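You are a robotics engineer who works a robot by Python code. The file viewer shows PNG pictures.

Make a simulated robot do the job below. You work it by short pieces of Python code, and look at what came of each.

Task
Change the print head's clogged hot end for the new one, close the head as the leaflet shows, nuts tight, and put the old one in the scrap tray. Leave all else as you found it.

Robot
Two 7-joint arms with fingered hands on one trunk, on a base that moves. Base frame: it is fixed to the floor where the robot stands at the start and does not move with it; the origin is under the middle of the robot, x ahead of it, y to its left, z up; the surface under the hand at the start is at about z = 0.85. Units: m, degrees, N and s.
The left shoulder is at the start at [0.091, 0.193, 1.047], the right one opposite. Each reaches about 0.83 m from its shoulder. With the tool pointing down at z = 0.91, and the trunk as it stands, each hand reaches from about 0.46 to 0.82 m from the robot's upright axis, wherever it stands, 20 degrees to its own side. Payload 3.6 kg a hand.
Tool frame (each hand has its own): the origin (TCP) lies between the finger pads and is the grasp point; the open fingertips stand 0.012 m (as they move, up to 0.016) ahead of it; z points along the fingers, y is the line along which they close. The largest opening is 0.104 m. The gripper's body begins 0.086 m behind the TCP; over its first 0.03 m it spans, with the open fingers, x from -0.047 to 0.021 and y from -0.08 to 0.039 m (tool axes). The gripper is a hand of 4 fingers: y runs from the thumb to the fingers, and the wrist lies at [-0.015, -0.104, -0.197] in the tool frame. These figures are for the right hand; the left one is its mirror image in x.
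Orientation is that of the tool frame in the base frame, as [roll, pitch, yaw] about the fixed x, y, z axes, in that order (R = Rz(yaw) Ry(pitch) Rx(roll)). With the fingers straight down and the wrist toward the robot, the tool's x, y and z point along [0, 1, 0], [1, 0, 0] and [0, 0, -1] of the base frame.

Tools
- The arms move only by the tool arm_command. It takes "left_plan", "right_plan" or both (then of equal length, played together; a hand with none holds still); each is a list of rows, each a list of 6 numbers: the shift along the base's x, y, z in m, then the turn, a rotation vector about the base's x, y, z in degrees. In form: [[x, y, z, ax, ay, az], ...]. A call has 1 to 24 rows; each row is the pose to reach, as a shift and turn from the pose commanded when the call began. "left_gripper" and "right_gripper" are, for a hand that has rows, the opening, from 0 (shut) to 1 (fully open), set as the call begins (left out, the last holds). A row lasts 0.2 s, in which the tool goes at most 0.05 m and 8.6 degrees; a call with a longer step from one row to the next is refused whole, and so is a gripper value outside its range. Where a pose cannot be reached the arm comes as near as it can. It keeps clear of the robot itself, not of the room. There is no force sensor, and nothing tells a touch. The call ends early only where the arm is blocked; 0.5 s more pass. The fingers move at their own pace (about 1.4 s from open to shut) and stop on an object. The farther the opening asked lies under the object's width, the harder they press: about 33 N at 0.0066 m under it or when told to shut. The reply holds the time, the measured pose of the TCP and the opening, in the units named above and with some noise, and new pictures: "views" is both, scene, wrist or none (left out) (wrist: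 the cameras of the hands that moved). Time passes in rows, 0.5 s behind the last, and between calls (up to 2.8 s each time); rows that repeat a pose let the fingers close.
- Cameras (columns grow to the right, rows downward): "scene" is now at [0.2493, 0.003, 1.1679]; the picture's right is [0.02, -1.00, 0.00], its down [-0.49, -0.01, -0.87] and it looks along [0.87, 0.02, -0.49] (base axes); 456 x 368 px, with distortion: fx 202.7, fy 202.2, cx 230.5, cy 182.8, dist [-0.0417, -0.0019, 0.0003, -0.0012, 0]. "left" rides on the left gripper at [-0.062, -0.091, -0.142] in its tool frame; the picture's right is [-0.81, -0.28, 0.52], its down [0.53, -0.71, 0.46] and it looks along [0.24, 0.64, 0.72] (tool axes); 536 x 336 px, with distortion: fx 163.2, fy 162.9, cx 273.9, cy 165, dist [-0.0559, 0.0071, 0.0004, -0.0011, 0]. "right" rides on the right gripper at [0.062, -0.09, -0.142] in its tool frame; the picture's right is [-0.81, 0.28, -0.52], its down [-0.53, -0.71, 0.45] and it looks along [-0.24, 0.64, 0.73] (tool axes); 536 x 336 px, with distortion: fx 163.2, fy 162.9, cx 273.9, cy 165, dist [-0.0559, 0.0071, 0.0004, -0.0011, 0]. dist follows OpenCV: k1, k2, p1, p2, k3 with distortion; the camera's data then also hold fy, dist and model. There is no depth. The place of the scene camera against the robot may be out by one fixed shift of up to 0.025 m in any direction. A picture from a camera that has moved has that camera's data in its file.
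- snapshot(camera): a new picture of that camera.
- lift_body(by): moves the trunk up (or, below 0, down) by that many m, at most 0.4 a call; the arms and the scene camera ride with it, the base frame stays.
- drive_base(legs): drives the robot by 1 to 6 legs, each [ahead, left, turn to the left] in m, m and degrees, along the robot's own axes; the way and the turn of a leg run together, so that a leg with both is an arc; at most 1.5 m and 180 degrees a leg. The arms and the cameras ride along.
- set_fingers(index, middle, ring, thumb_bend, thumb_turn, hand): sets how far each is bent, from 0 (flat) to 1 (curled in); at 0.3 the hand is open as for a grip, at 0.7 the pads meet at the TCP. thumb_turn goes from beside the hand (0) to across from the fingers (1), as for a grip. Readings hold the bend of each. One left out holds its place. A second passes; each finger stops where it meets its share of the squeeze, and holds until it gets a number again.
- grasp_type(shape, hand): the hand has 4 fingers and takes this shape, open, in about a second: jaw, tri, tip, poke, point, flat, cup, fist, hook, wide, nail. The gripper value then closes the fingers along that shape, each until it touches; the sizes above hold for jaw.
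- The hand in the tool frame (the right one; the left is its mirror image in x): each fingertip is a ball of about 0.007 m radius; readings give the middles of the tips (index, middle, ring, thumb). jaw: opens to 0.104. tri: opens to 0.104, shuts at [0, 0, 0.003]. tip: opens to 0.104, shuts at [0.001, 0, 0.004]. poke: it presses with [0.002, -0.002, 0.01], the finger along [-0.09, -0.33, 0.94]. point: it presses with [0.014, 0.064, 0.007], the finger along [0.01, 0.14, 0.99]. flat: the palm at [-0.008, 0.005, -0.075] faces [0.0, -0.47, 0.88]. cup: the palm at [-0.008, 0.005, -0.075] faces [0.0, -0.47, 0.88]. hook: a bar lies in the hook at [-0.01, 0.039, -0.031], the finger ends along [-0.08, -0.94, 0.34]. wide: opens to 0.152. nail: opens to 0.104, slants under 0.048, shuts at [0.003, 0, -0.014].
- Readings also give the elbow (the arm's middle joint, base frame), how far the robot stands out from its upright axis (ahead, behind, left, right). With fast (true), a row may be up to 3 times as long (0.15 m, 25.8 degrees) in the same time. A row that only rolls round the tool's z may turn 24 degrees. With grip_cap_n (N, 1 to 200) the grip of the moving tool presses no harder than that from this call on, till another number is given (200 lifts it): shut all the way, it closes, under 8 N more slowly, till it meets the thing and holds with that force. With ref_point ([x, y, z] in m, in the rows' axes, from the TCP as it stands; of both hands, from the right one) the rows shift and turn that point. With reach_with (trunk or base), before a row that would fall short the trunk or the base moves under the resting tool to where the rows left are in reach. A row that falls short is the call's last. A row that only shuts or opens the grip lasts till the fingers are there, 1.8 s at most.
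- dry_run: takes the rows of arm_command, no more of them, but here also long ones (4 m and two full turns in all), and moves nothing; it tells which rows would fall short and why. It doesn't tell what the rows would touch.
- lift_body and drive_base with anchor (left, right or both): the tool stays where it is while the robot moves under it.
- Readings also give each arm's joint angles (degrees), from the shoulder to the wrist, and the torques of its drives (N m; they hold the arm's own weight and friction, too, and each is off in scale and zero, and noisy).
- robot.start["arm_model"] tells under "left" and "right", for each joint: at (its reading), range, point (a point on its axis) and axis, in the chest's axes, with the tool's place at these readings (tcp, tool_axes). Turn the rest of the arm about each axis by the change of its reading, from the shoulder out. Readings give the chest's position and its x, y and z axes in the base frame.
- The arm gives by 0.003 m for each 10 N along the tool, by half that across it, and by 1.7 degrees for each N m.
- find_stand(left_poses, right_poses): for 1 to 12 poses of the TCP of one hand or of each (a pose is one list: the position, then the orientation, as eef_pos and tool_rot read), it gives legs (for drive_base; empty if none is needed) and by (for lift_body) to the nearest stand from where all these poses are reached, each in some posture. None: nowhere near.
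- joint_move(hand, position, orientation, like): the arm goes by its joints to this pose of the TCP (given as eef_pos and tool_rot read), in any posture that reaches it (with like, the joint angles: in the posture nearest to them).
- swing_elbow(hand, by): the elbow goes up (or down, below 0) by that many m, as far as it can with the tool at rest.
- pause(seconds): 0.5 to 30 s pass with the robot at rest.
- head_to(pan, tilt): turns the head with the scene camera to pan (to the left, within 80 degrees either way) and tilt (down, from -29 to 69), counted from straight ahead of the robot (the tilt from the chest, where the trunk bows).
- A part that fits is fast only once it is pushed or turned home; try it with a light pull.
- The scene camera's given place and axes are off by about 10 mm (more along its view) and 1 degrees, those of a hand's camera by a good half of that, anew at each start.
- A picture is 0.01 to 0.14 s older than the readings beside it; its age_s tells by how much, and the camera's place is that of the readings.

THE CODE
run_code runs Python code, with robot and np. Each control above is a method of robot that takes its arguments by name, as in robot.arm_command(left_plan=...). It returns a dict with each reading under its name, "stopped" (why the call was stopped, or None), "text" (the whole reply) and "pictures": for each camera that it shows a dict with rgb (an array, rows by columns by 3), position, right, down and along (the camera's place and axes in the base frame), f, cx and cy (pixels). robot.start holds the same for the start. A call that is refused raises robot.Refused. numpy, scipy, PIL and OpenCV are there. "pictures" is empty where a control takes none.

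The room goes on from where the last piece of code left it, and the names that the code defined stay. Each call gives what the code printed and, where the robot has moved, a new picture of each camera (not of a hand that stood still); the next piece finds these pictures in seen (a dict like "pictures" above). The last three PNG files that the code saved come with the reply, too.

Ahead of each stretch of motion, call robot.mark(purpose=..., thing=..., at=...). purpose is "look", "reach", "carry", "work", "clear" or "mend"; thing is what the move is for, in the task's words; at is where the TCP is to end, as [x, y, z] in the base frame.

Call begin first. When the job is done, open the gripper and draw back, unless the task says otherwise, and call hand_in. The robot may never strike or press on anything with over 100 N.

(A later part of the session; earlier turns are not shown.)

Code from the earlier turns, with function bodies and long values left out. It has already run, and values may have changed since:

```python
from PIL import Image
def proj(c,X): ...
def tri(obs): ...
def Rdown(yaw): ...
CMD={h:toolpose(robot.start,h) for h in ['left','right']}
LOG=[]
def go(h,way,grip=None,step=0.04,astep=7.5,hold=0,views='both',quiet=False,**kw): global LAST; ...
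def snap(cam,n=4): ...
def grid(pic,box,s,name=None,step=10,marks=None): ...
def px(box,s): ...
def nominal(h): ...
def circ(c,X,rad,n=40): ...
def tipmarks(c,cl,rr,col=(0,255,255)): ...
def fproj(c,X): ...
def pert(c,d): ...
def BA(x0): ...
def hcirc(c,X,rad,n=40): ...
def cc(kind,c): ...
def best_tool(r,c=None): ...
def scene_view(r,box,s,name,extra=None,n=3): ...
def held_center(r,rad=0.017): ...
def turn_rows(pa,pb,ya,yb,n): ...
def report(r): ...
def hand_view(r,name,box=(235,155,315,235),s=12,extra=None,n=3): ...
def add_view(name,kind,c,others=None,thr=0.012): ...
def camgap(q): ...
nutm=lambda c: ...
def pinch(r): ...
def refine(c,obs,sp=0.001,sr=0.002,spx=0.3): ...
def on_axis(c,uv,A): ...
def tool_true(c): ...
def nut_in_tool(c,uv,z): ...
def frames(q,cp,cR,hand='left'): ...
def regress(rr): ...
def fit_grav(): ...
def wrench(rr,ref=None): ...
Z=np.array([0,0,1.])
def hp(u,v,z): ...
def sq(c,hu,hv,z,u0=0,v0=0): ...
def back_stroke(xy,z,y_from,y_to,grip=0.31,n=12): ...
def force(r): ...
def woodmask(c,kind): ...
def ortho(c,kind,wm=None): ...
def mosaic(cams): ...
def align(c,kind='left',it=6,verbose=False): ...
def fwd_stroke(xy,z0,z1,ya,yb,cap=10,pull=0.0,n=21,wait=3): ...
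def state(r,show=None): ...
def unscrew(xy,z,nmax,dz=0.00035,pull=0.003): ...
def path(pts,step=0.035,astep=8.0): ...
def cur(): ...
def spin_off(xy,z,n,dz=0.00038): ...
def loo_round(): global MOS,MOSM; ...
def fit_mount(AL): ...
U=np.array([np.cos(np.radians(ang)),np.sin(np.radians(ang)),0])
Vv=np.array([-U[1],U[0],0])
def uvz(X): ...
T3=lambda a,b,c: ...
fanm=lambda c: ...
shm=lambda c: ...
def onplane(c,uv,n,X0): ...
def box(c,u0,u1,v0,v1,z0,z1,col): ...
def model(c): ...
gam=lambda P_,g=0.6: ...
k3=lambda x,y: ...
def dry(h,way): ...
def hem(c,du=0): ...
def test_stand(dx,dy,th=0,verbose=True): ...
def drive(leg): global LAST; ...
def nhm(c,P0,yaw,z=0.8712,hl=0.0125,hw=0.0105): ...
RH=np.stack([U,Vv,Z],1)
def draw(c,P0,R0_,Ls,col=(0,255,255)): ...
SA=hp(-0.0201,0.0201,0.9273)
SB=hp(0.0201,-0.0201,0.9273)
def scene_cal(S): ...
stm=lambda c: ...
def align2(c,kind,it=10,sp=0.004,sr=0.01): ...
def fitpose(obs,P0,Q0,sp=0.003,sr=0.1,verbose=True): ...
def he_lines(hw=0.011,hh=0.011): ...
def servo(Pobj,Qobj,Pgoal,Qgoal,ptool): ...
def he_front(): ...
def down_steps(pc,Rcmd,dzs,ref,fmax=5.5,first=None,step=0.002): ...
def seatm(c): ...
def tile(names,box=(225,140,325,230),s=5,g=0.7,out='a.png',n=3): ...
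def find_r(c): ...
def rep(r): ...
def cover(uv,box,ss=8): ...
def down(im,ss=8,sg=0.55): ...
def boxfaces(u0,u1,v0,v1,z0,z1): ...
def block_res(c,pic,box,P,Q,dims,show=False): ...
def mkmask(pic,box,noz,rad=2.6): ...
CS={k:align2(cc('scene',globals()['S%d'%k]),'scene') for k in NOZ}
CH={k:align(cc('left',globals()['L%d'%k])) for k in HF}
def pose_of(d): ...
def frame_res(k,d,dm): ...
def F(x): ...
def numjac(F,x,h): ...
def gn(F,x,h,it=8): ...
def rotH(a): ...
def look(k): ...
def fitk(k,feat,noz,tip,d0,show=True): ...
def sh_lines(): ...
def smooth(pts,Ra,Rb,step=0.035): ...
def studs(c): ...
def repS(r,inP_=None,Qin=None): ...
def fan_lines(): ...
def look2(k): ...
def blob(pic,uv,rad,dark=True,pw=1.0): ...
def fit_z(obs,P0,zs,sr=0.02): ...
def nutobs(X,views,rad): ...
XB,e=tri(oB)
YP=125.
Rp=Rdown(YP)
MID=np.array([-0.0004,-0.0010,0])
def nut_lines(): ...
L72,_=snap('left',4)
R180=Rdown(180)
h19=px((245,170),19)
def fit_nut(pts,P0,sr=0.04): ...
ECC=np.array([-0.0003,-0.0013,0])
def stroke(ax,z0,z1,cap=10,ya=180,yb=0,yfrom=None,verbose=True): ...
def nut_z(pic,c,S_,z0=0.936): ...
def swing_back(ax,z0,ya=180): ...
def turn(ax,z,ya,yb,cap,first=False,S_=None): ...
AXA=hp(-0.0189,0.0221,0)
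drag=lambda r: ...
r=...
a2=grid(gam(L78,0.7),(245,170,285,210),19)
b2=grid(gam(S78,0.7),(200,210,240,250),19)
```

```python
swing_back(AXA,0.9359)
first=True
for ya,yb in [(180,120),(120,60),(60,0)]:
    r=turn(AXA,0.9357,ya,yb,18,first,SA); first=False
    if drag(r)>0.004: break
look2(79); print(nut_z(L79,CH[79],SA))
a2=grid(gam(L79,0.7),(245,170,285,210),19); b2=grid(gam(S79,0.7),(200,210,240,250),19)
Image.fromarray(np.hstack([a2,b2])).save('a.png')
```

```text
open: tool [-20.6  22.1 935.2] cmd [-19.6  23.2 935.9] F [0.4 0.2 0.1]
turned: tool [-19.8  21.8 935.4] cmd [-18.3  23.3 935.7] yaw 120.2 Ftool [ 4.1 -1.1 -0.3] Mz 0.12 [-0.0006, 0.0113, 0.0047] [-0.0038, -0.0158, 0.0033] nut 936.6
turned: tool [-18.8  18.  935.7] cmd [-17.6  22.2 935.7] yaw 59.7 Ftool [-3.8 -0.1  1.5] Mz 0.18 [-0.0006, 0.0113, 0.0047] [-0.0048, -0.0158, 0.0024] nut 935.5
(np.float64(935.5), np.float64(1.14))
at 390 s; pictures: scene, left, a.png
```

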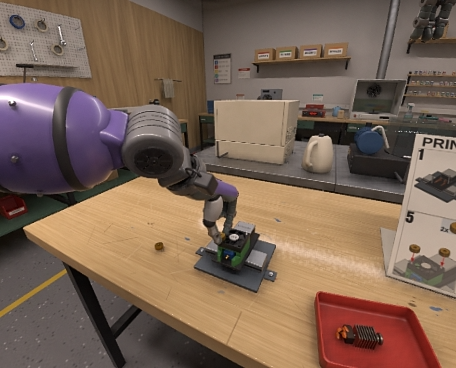

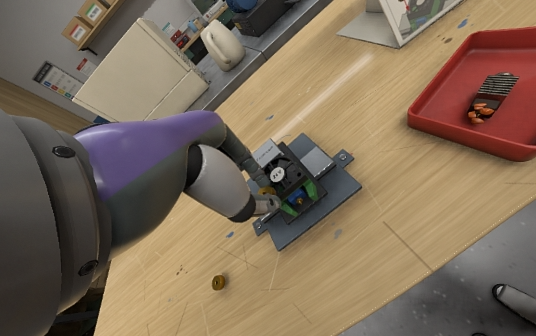

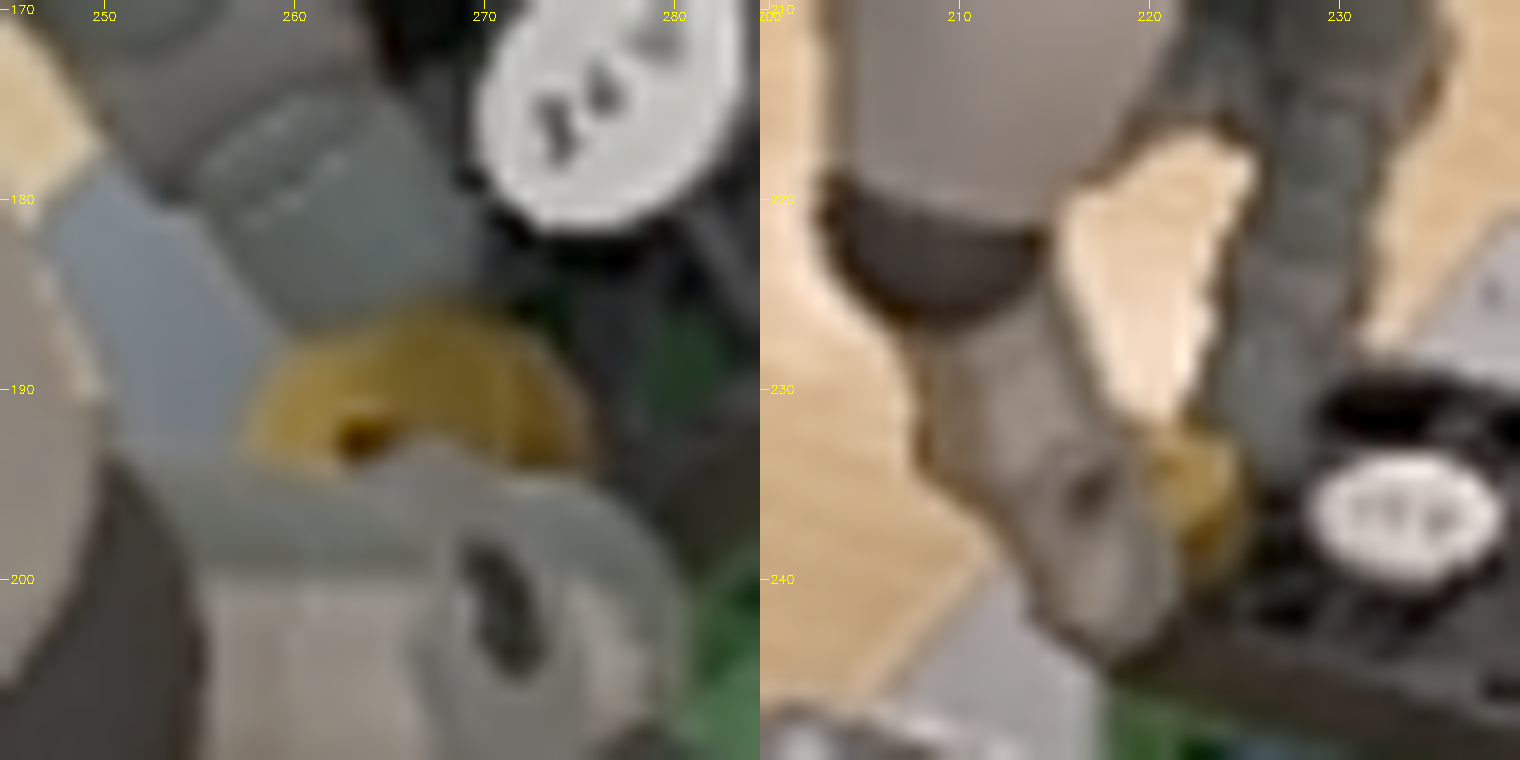

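```python
def regrip(ax,z,ya):
    pa,Ra=CMD['left']; ps=np.r_[ax[:2],z]-Rdown(ya)@ECC
    y0=np.degrees(np.arctan2(Ra[1,0],Ra[0,0])); n=max(1,int(np.ceil(abs(ya-y0)/15.01)))
    r=go('left',[(pa,Ra),(ps,Ra)]+[(ps,Rdown(y)) for y in np.linspace(y0,ya,n+1)[1:]],grip=0.29,astep=24,quiet=True)
    c=align(cc('left',r['pictures']['left'])); p,R=tool_true(c); return r,c,p,R
r,c,p,R=regrip(AXA,0.9357,90); refw=r
print('stud in tool',(R.T@(np.r_[SA[:2],p[2]]-p)*1000).round(1),uvz(p),nut_z(r['pictures']['left'],c,SA),r['left_fingertips'][0],r['left_fingertips'][3])
look2(80); print(nut_z(L80,CH[80],SA))
a2=grid(gam(L80,0.7),(245,170,285,210),19); b2=grid(gam(S80,0.7),(200,210,240,250),19)
Image.fromarray(np.hstack([a2,b2])).save('a.png')
```

```text
stud in tool [-0.1 -1.4 -0. ] [-18.8  20.7 935.8] (np.float64(934.6), np.float64(0.32)) [-0.0006, 0.0215, 0.0039] [0.0002, -0.0216, 0.0025]
(np.float64(934.6), np.float64(0.37))
at 392 s; pictures: scene, left, a.png
```

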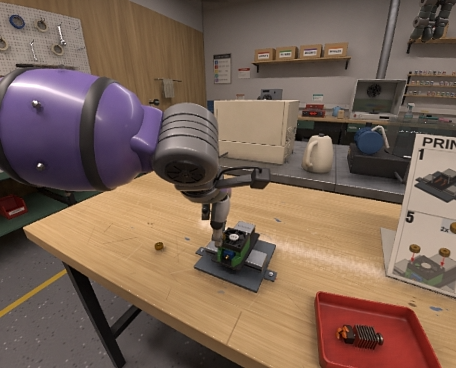

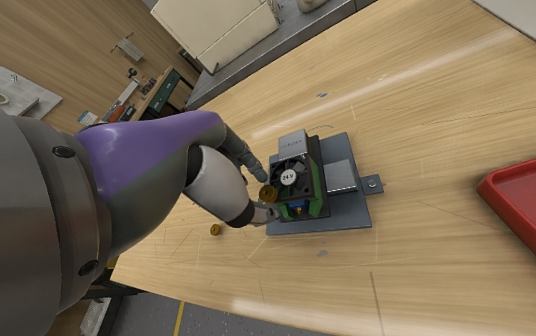

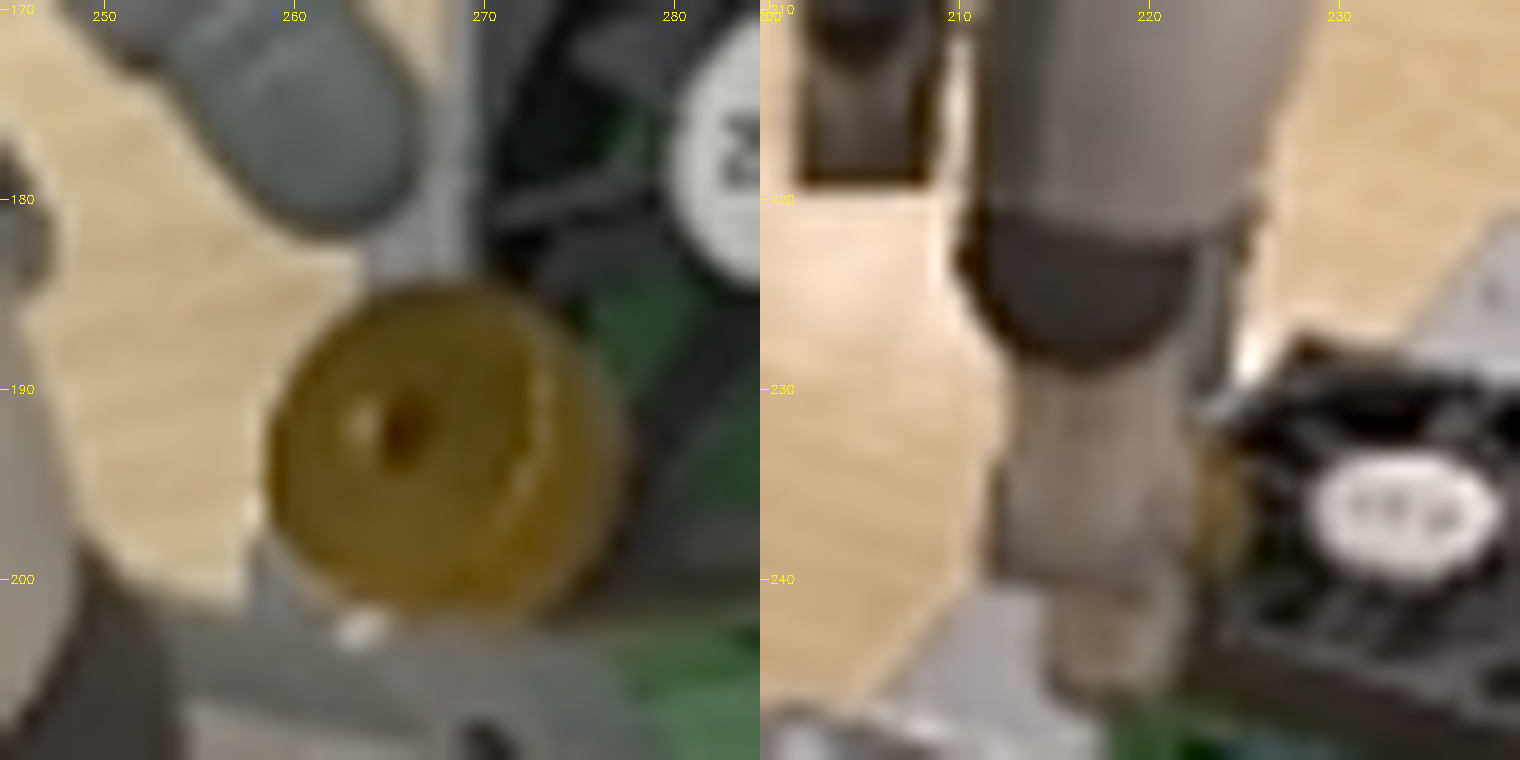

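```python
r=turn(AXA,0.9357,90,55,28,True,SA); print(wrench(r,refw).round(2), np.round(r['left_joint torques'],2), np.round(refw['left_joint torques'],2))
look2(81)
a2=grid(gam(L81,0.7),(245,170,285,210),19); b2=grid(gam(S81,0.7),(200,210,240,250),19)
Image.fromarray(np.hstack([a2,b2])).save('a.png')
```

```text
turned: tool [-18.4  22.3 935.6] cmd [-17.6  22.1 935.7] yaw 55.2 Ftool [ 4.3 -1.5  2.2] Mz 0.18 [-0.001, 0.012, 0.0041] [-0.0059, -0.0151, 0.0041] nut 934.8
[ 0.93  5.09 -1.44  0.   -0.    0.2 ] [15.44 -3.64  9.43 -0.69  0.34  1.61  0.15] [15.63 -1.13  7.   -2.09 -0.48  0.03  0.11]
at 395 s; pictures: scene, left, a.png
```

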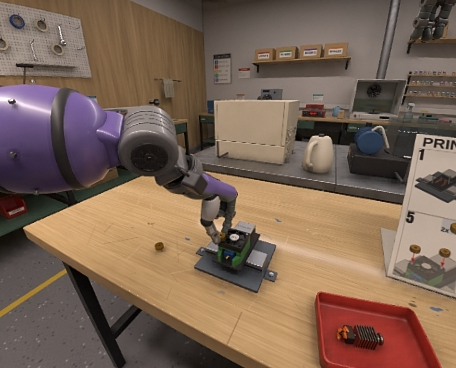

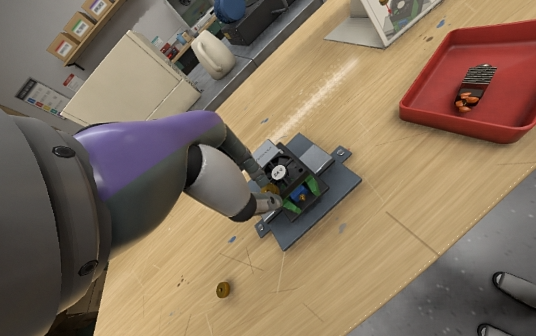

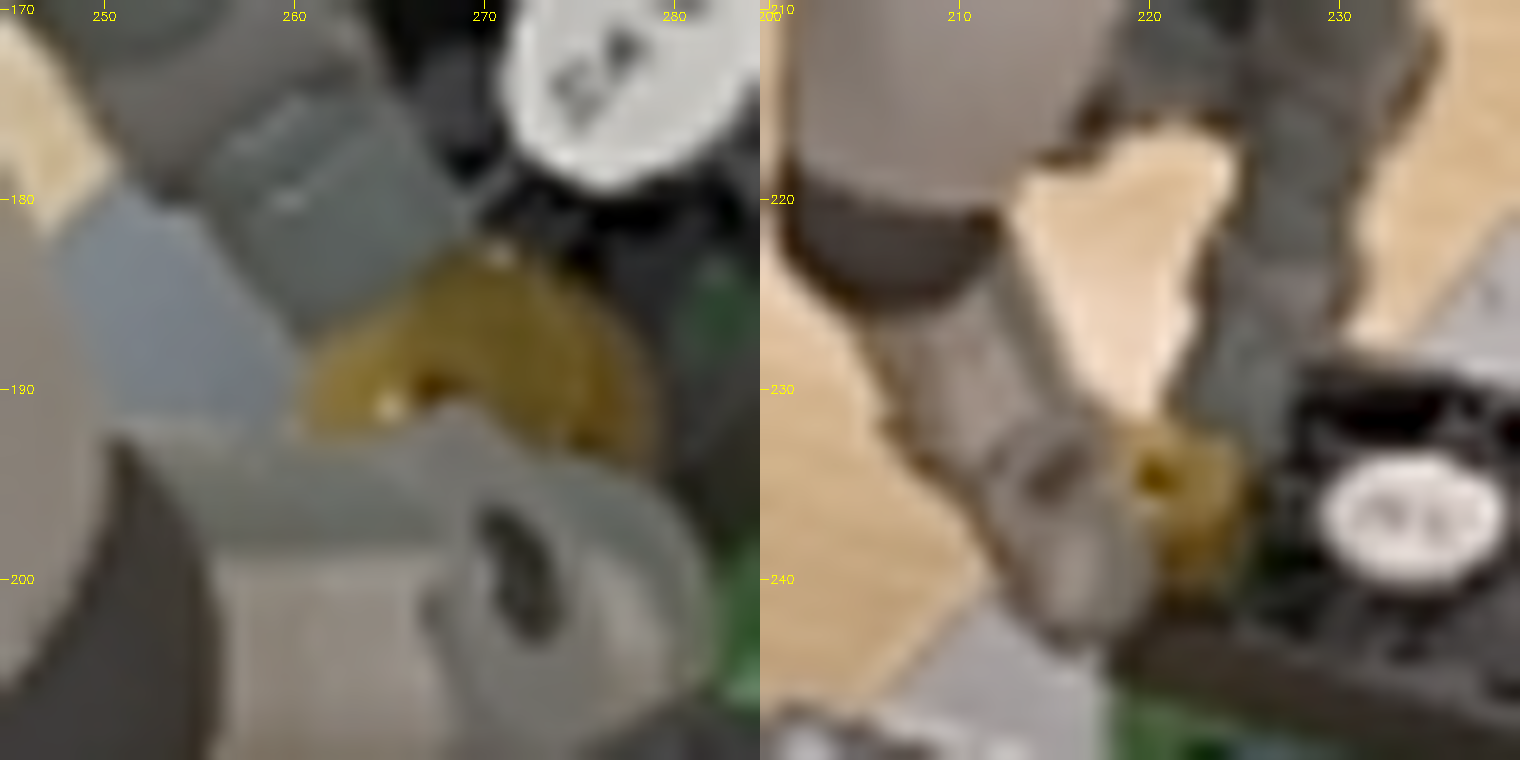

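```python
r=turn(AXA,0.9357,55,30,28,False,SA); print(wrench(r,refw).round(2))
ws=[wrench(robot.snapshot(camera='left')) for i in range(6)] if 'left_joint torques' in robot.snapshot(camera='left') else []
if ws: print(np.mean(ws,0).round(2),np.std(ws,0).round(2))
look2(82)
a2=grid(gam(L82,0.7),(245,170,285,210),19); b2=grid(gam(S82,0.7),(200,210,240,250),19)
Image.fromarray(np.hstack([a2,b2])).save('a.png')
```

```text
turned: tool [-21.2  17.5 935.7] cmd [-17.7  21.5 935.7] yaw 30.0 Ftool [-3.5 -2.5  1. ] Mz 0.07 [-0.001, 0.012, 0.0041] [-0.0007, -0.0155, 0.0028] nut 935.6
[-4.52  1.2  -0.26  0.01  0.    0.1 ]
at 396 s; pictures: scene, left, a.png
```

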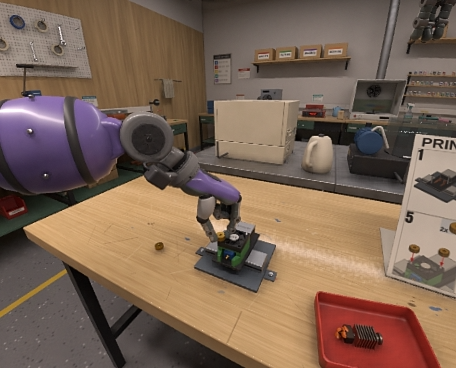

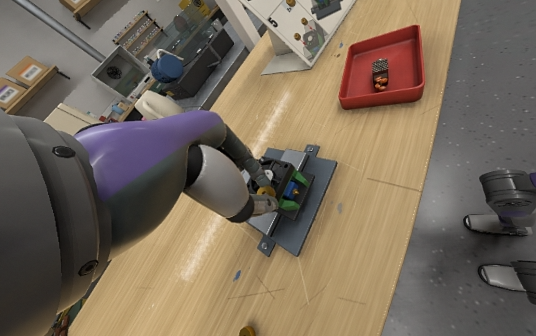

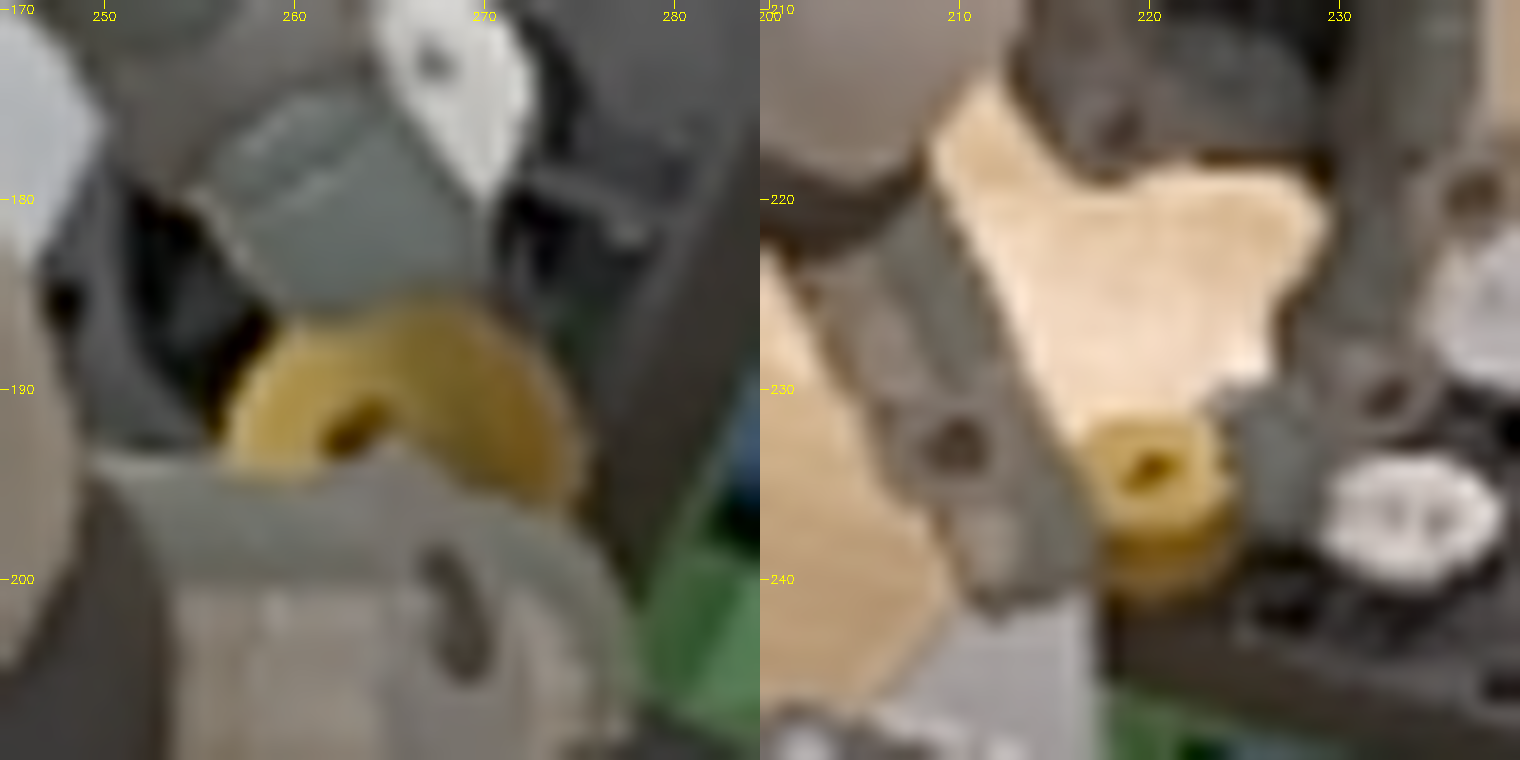

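```python
r=turn(AXA,0.9357,30,5,28,False,SA); print(wrench(r,refw).round(2))
look2(83)
a2=grid(gam(L83,0.7),(245,170,285,210),19); b2=grid(gam(S83,0.7),(200,210,240,250),19)
Image.fromarray(np.hstack([a2,b2])).save('a.png')
```

```text
turned: tool [-24.6  15.9 935.3] cmd [-18.1  21.1 935.7] yaw 4.8 Ftool [-11.5  -1.3   1. ] Mz 0.08 [-0.0017, 0.0093, 0.0035] [-0.0011, -0.0139, 0.0024] nut 936.3
[-11.7    1.09  -0.28  -0.03   0.01   0.1 ]
at 397 s; pictures: scene, left, a.png
```

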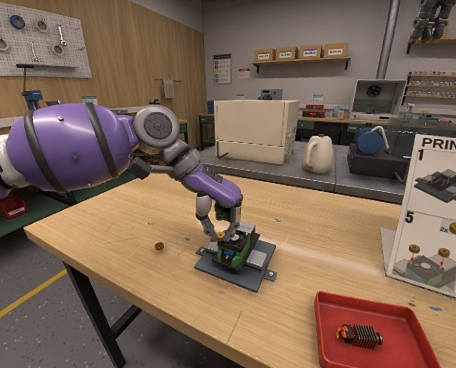

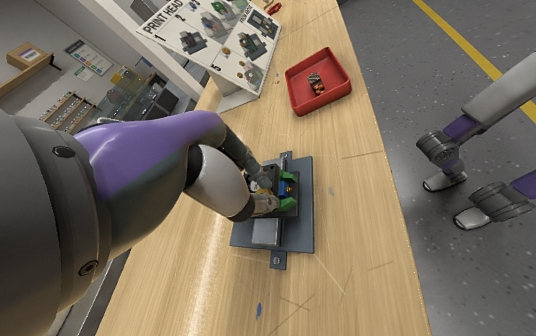

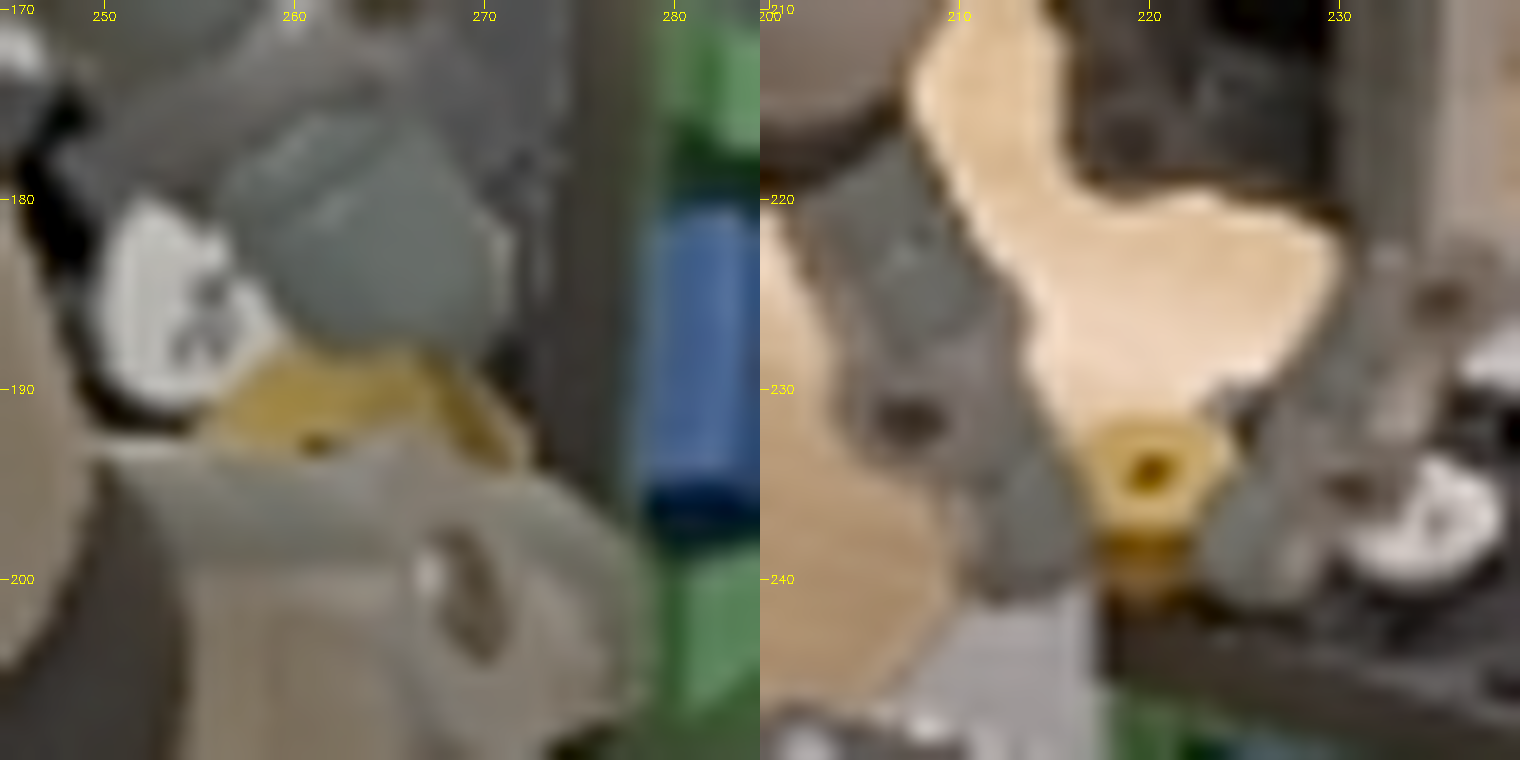

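```python
p0,Rc1=CMD['left']
robot.mark(purpose='clear',thing='first brass nut',at=[float(t) for t in p0+Z*0.02])
r=go('left',[(p0,Rc1),(p0,Rc1),(p0+Z*0.004,Rc1),(p0+Z*0.02,Rdown(10))],grip=0.32,quiet=True); c,p,R=rep(r)
L84,_=snap('left',4); c84=align(cc('left',L84)); print(nut_z(L84,c84,SA))
gB=np.r_[XB[:2],0.8627]-Rp@MID+Z*0.0005
robot.mark(purpose='reach',thing='second brass nut',at=[float(t) for t in gB])
off=U*0.0012+Vv*0.0012
way=path([(CMD['left'][0],10),(hp(-0.026,0.075,0.955),55),(hp(-0.034,0.16,0.92),105),(gB+off+Z*0.028,YP),(gB+off+Z*0.014,YP)])
r=go('left',way,astep=8.6,quiet=True); c,p,R=rep(r); print('nut in tool',(R.T@(XB-p)*1000).round(1))
L85,_=snap('left',4); c85=align(cc('left',L85))
Image.fromarray(np.hstack([grid(gam(L84,0.7),(245,165,300,220),14,marks=draw(c84,np.r_[SA[:2],0.9347],RH,nut_lines())),grid(gam(L85,0.8),(245,165,300,220),14,marks=draw(c85,np.r_[XB[:2],0.8627],RH,nut_lines()))])).save('a.png')
```

```text
cmd [-18.1  21.1 955.7] tool [-20.8  20.4 955.4] idx [ -9.    0.  950.9] th [-32.9  42.  952.3] mid [-21.   21.  951.6] F [-0.1 -0.1 -0.3] w 0.036
(np.float64(935.0), np.float64(0.11))
cmd [-34.7 180.8 877.2] tool [-36.5 179.9 876.6] idx [-23.  199.2 872.1] th [-50.9 159.8 873.6] mid [-37.  179.5 872.9] F [-0.4 -0.5  0.5] w 0.036
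nut in tool [-1.  -0.8 13.6]
at 403 s; pictures: scene, left, a.png
```

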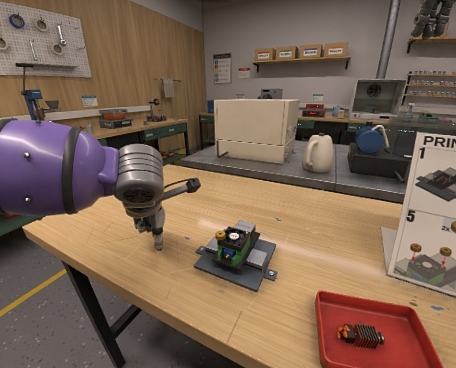

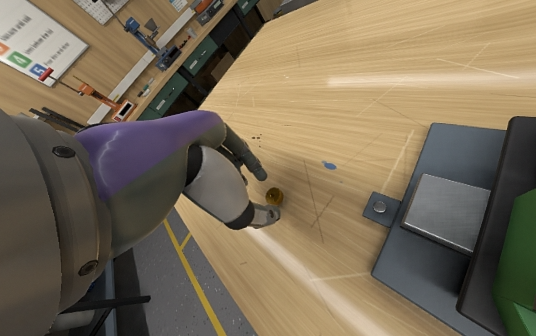

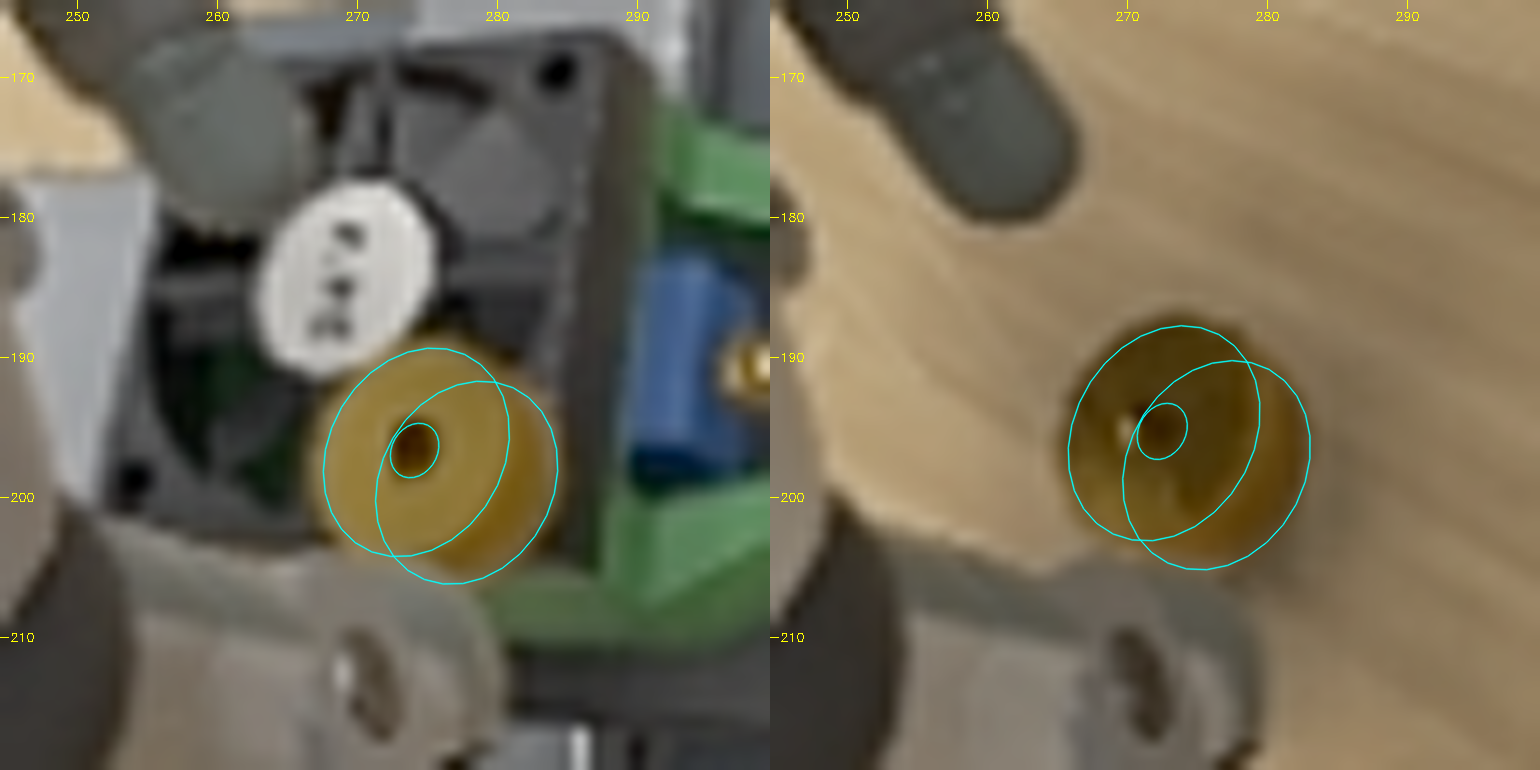

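```python
pg=gB+off+Rp@np.array([-0.0003,0.0002,0])+Z*0.0003
r=go('left',[(pg+Z*0.004,Rp),(pg,Rp)],quiet=True); c,p,R=rep(r); e=R.T@(np.r_[XB[:2],0.8627]-p)*1000; print('nut in tool',e.round(1))
if abs(e[0]+0.4)<0.8 and abs(e[1]+1)<1.5 and -0.5<e[2]<1.5:
    r=go('left',[(pg,Rp)],grip=0.0,grip_cap_n=10,quiet=True); c,p,R=rep(r); print(r['left_fingertips'])
L86,_=snap('left',4); c86=align(cc('left',L86))
Image.fromarray(np.hstack([grid(gam(L86,0.7),(245,170,285,210),19,marks=draw(c86,np.r_[XB[:2],0.8627],RH,nut_lines())),grid(gam(L72,0.7),(245,170,285,210),19)])).save('a.png')
```

```text
cmd [-34.3 180.8 863.5] tool [-35.6 179.5 863. ] idx [-22.1 198.8 858.5] th [-50.1 159.5 860.1] mid [-36.1 179.2 859.3] F [-0.4 -0.1  0. ] w 0.036
nut in tool [-0.2 -1.1  0.3]
cmd [-34.3 180.8 863.5] tool [-35.7 179.6 862.8] idx [-28.  189.6 858.3] th [-44.7 166.4 860.7] mid [-36.4 178.  859.5] F [ 0.1  0.1 -0.3] w 0.0159
[[-0.0006, 0.0126, 0.0044], [0.0087, -0.0046, -0.0535], [0.0253, -0.0073, -0.0611], [-0.0002, -0.016, 0.0022]]
at 406 s; pictures: scene, left, a.png
```

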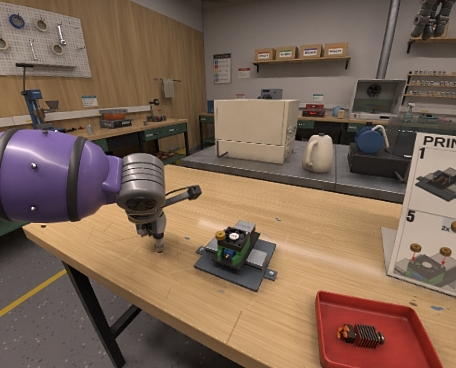

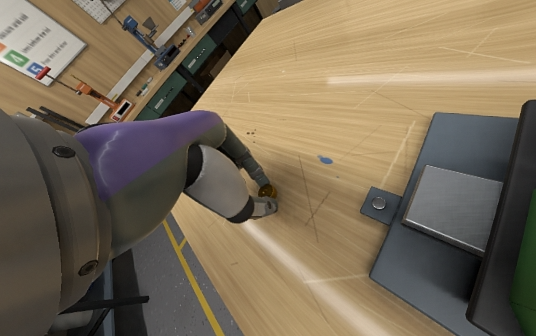

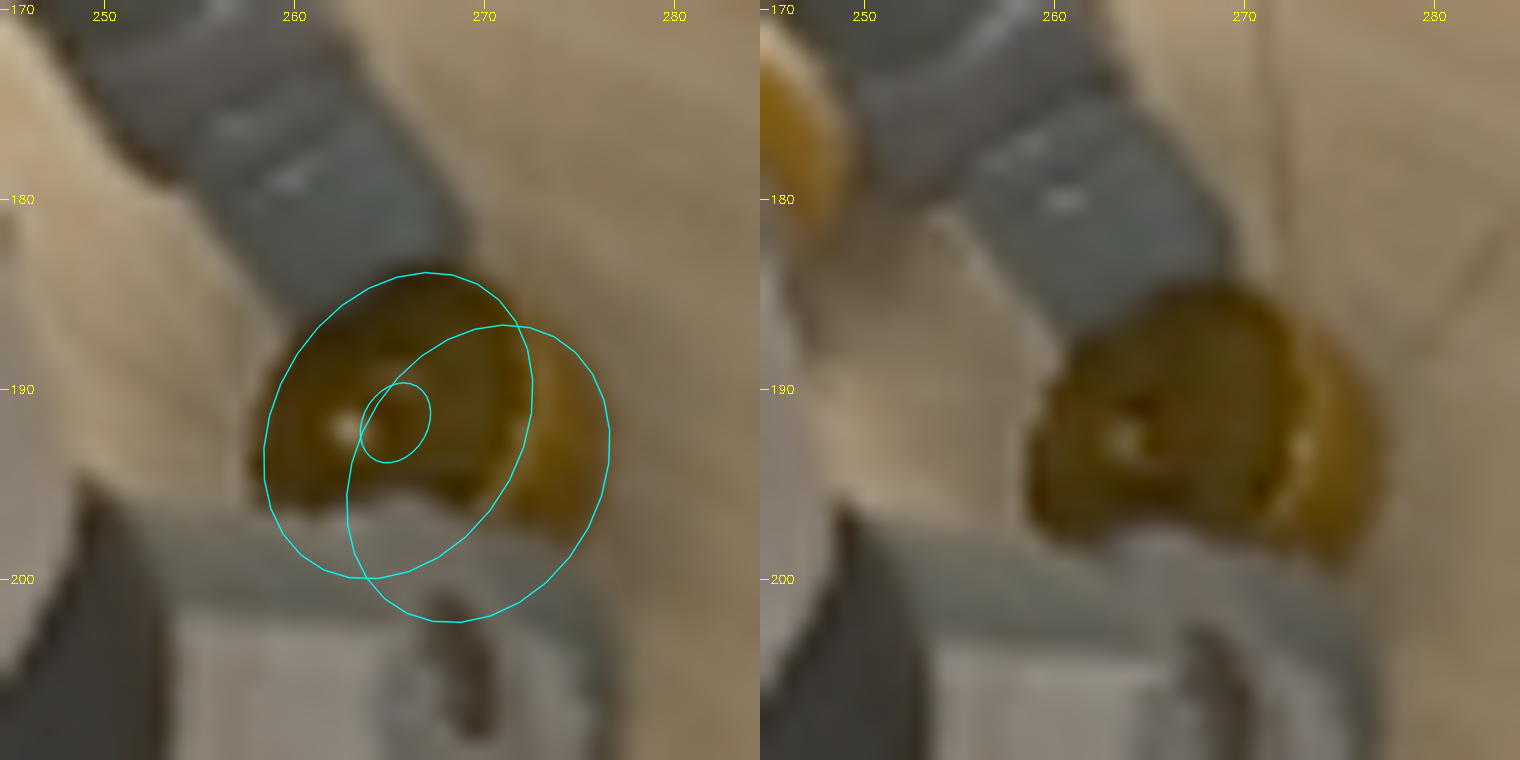

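```python
inN=np.array([-0.0002,-0.0012,-0.0002])
tgt=np.r_[SB[:2],0.9435]-R180@inN
robot.mark(purpose='carry',thing='second brass nut',at=[float(t) for t in tgt-Z*0.005])
p0=CMD['left'][0]; off=U*0.0008+Vv*0.0022+Z*0.0005
way=path([(p0,YP),(p0+Z*0.03,YP+4),(hp(-0.026,0.125,0.94),143),(hp(-0.005,0.05,0.962),162),(tgt+off+Z*0.013+Vv*0.004,178),(tgt+off,180)])
r=go('left',way,astep=8.6,quiet=True); c,p,R=rep(r); print(r['left_fingertips'],uvz(tgt))
look2(87); p87,R87=tool_true(CH[87]); Pn=p87+R87@inN; print(uvz(Pn))
a=grid(gam(L87,0.7),(245,170,285,210),19,marks=draw(CH[87],Pn,RH,nut_lines())+studs(CH[87])); b=grid(gam(S87,0.7),(226,205,266,245),19,marks=draw(CS[87],Pn,RH,nut_lines())+studs(CS[87]))
a2=grid(gam(L87,0.7),(245,170,285,210),19); b2=grid(gam(S87,0.7),(226,205,266,245),19)
Image.fromarray(np.vstack([np.hstack([a,b]),np.hstack([a2,b2])])).save('a.png')
```

```text
cmd [ 20.3 -16.8 943.8] tool [ 20.1 -18.7 943.8] idx [ 16.3  -6.7 939.4] th [ 25.9 -33.7 941.6] mid [ 21.1 -20.2 940.5] F [-0.3 -0.3  0.3] w 0.0157
[[-0.0006, 0.0126, 0.0044], [0.0091, -0.003, -0.0579], [0.0257, -0.0051, -0.0658], [-0.0002, -0.016, 0.0022]] [ 19.5 -19.  943.3]
[ 20.7 -19.8 944. ]
at 409 s; pictures: scene, left, a.png
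```

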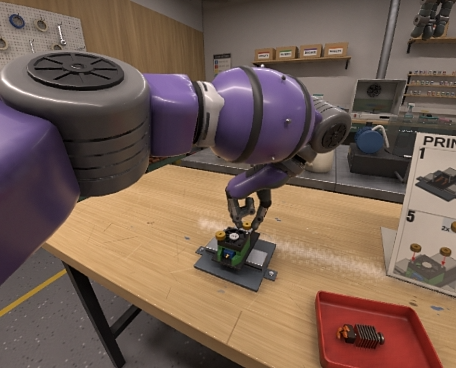

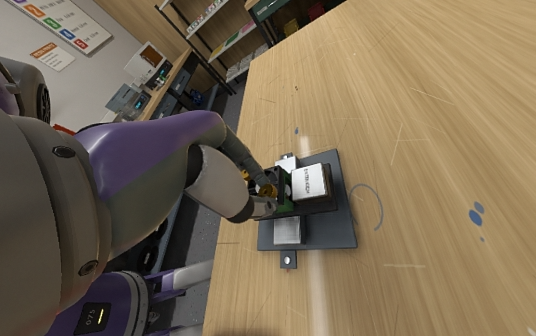

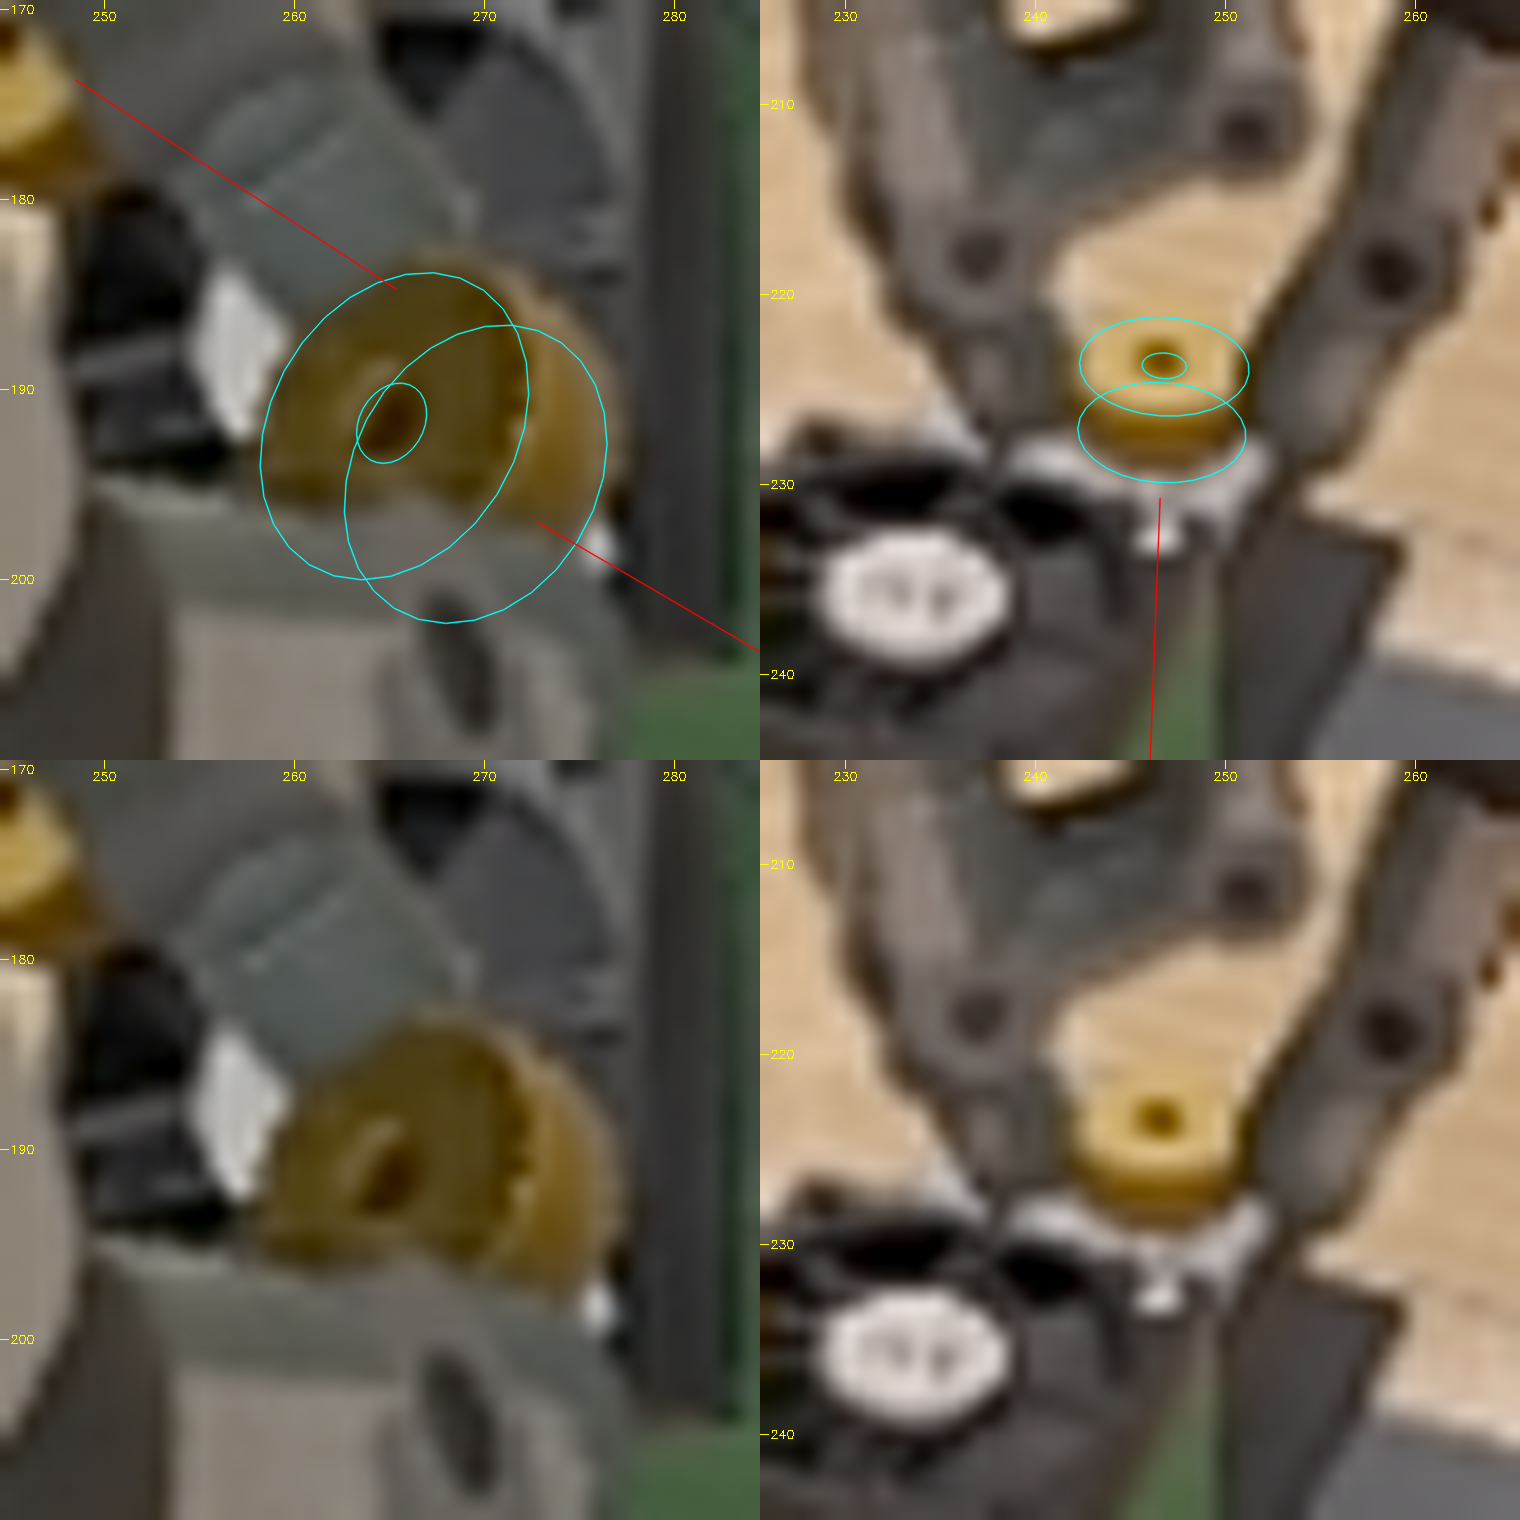

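```python
s19=px((226,205),19)
pts=[(CH[87],0,[h19(*q) for q in [(255,470),(275,380),(440,258),(500,285),(530,380),(522,460),(490,510)]],0.3),
     (CH[87],1,[h19(*q) for q in [(590,330),(622,420),(615,490)]],0.3),
     (CS[87],0,[s19(*q) for q in [(400,310),(316,365),(484,370),(400,409),(345,398),(455,402)]],0.3),
     (CS[87],1,[s19(*q) for q in [(400,474),(335,448),(465,454)]],0.4)]
PN,QN=fit_nut(pts,Pn); print('in tool',(R87.T@(PN-p87)*1000).round(1))
X,e=tri([(CH[87],h19(386,412)),(CS[87],s19(400,358))]); print('bore',uvz(X),e)
```

```text
top [ 21.4 -19.5 944.6] tilt [ 0.7 -1.2] R,h [9.4 8.7] sd [0.16 0.24 0.25] [1.7 1.2] bottom [ 21.7 -19.3 932.4] rms 0.73
in tool [-0.9 -1.1 -0.8]
bore [ 20.8 -19.3 944.7] [0.0001, 0.0001]
at 409 s; pictures: none, as the robot has not moved
```

```python
PN=hp(0.0212,-0.0194,0.9446); inS=R87.T@(PN-p87); QinS=R87.T@RH
p1=CMD['left'][0]-U*0.0007-Vv*0.0006
r=go('left',[(p1-Z*0.003,R180)],quiet=True); c,p,R=repS(r)
e=np.r_[(SB-(p+R@inS))[:2],0]; print('miss',(RH.T@e*1000).round(1))
p1=p1+0.7*e
r=go('left',[(p1-Z*0.0045,R180),(p1-Z*0.0076,R180,0.0016)],quiet=True); c,p,R=repS(r)
look2(88); print(nut_z(L88,CH[88],SB))
a2=grid(gam(L88,0.7),(245,170,285,210),19); b2=grid(gam(S88,0.7),(226,205,266,245),19)
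Image.fromarray(np.hstack([a2,b2])).save('a.png')
```

```text
cmd [ 19.6 -17.4 940.8] tool [ 19.3 -18.9 940.7] thing [ 20.3 -19.6 941.5] [-0.  -0.1 -0.2] F [-0.1 -0.2  0.6] [-0.0006, 0.0126, 0.0044] [-0.0002, -0.016, 0.0022]
miss [-0.2 -0.5  0. ]
cmd [ 19.4 -17.8 936.2] tool [ 19.1 -19.3 937.1] thing [ 20.2 -20.  938. ] [-0.  -0.1 -0.1] F [ 0.7 -1.   3.4] [-0.0006, 0.0126, 0.0044] [-0.0017, -0.0162, 0.0034]
(np.float64(937.2), np.float64(0.24))
at 410 s; pictures: scene, left, a.png
```

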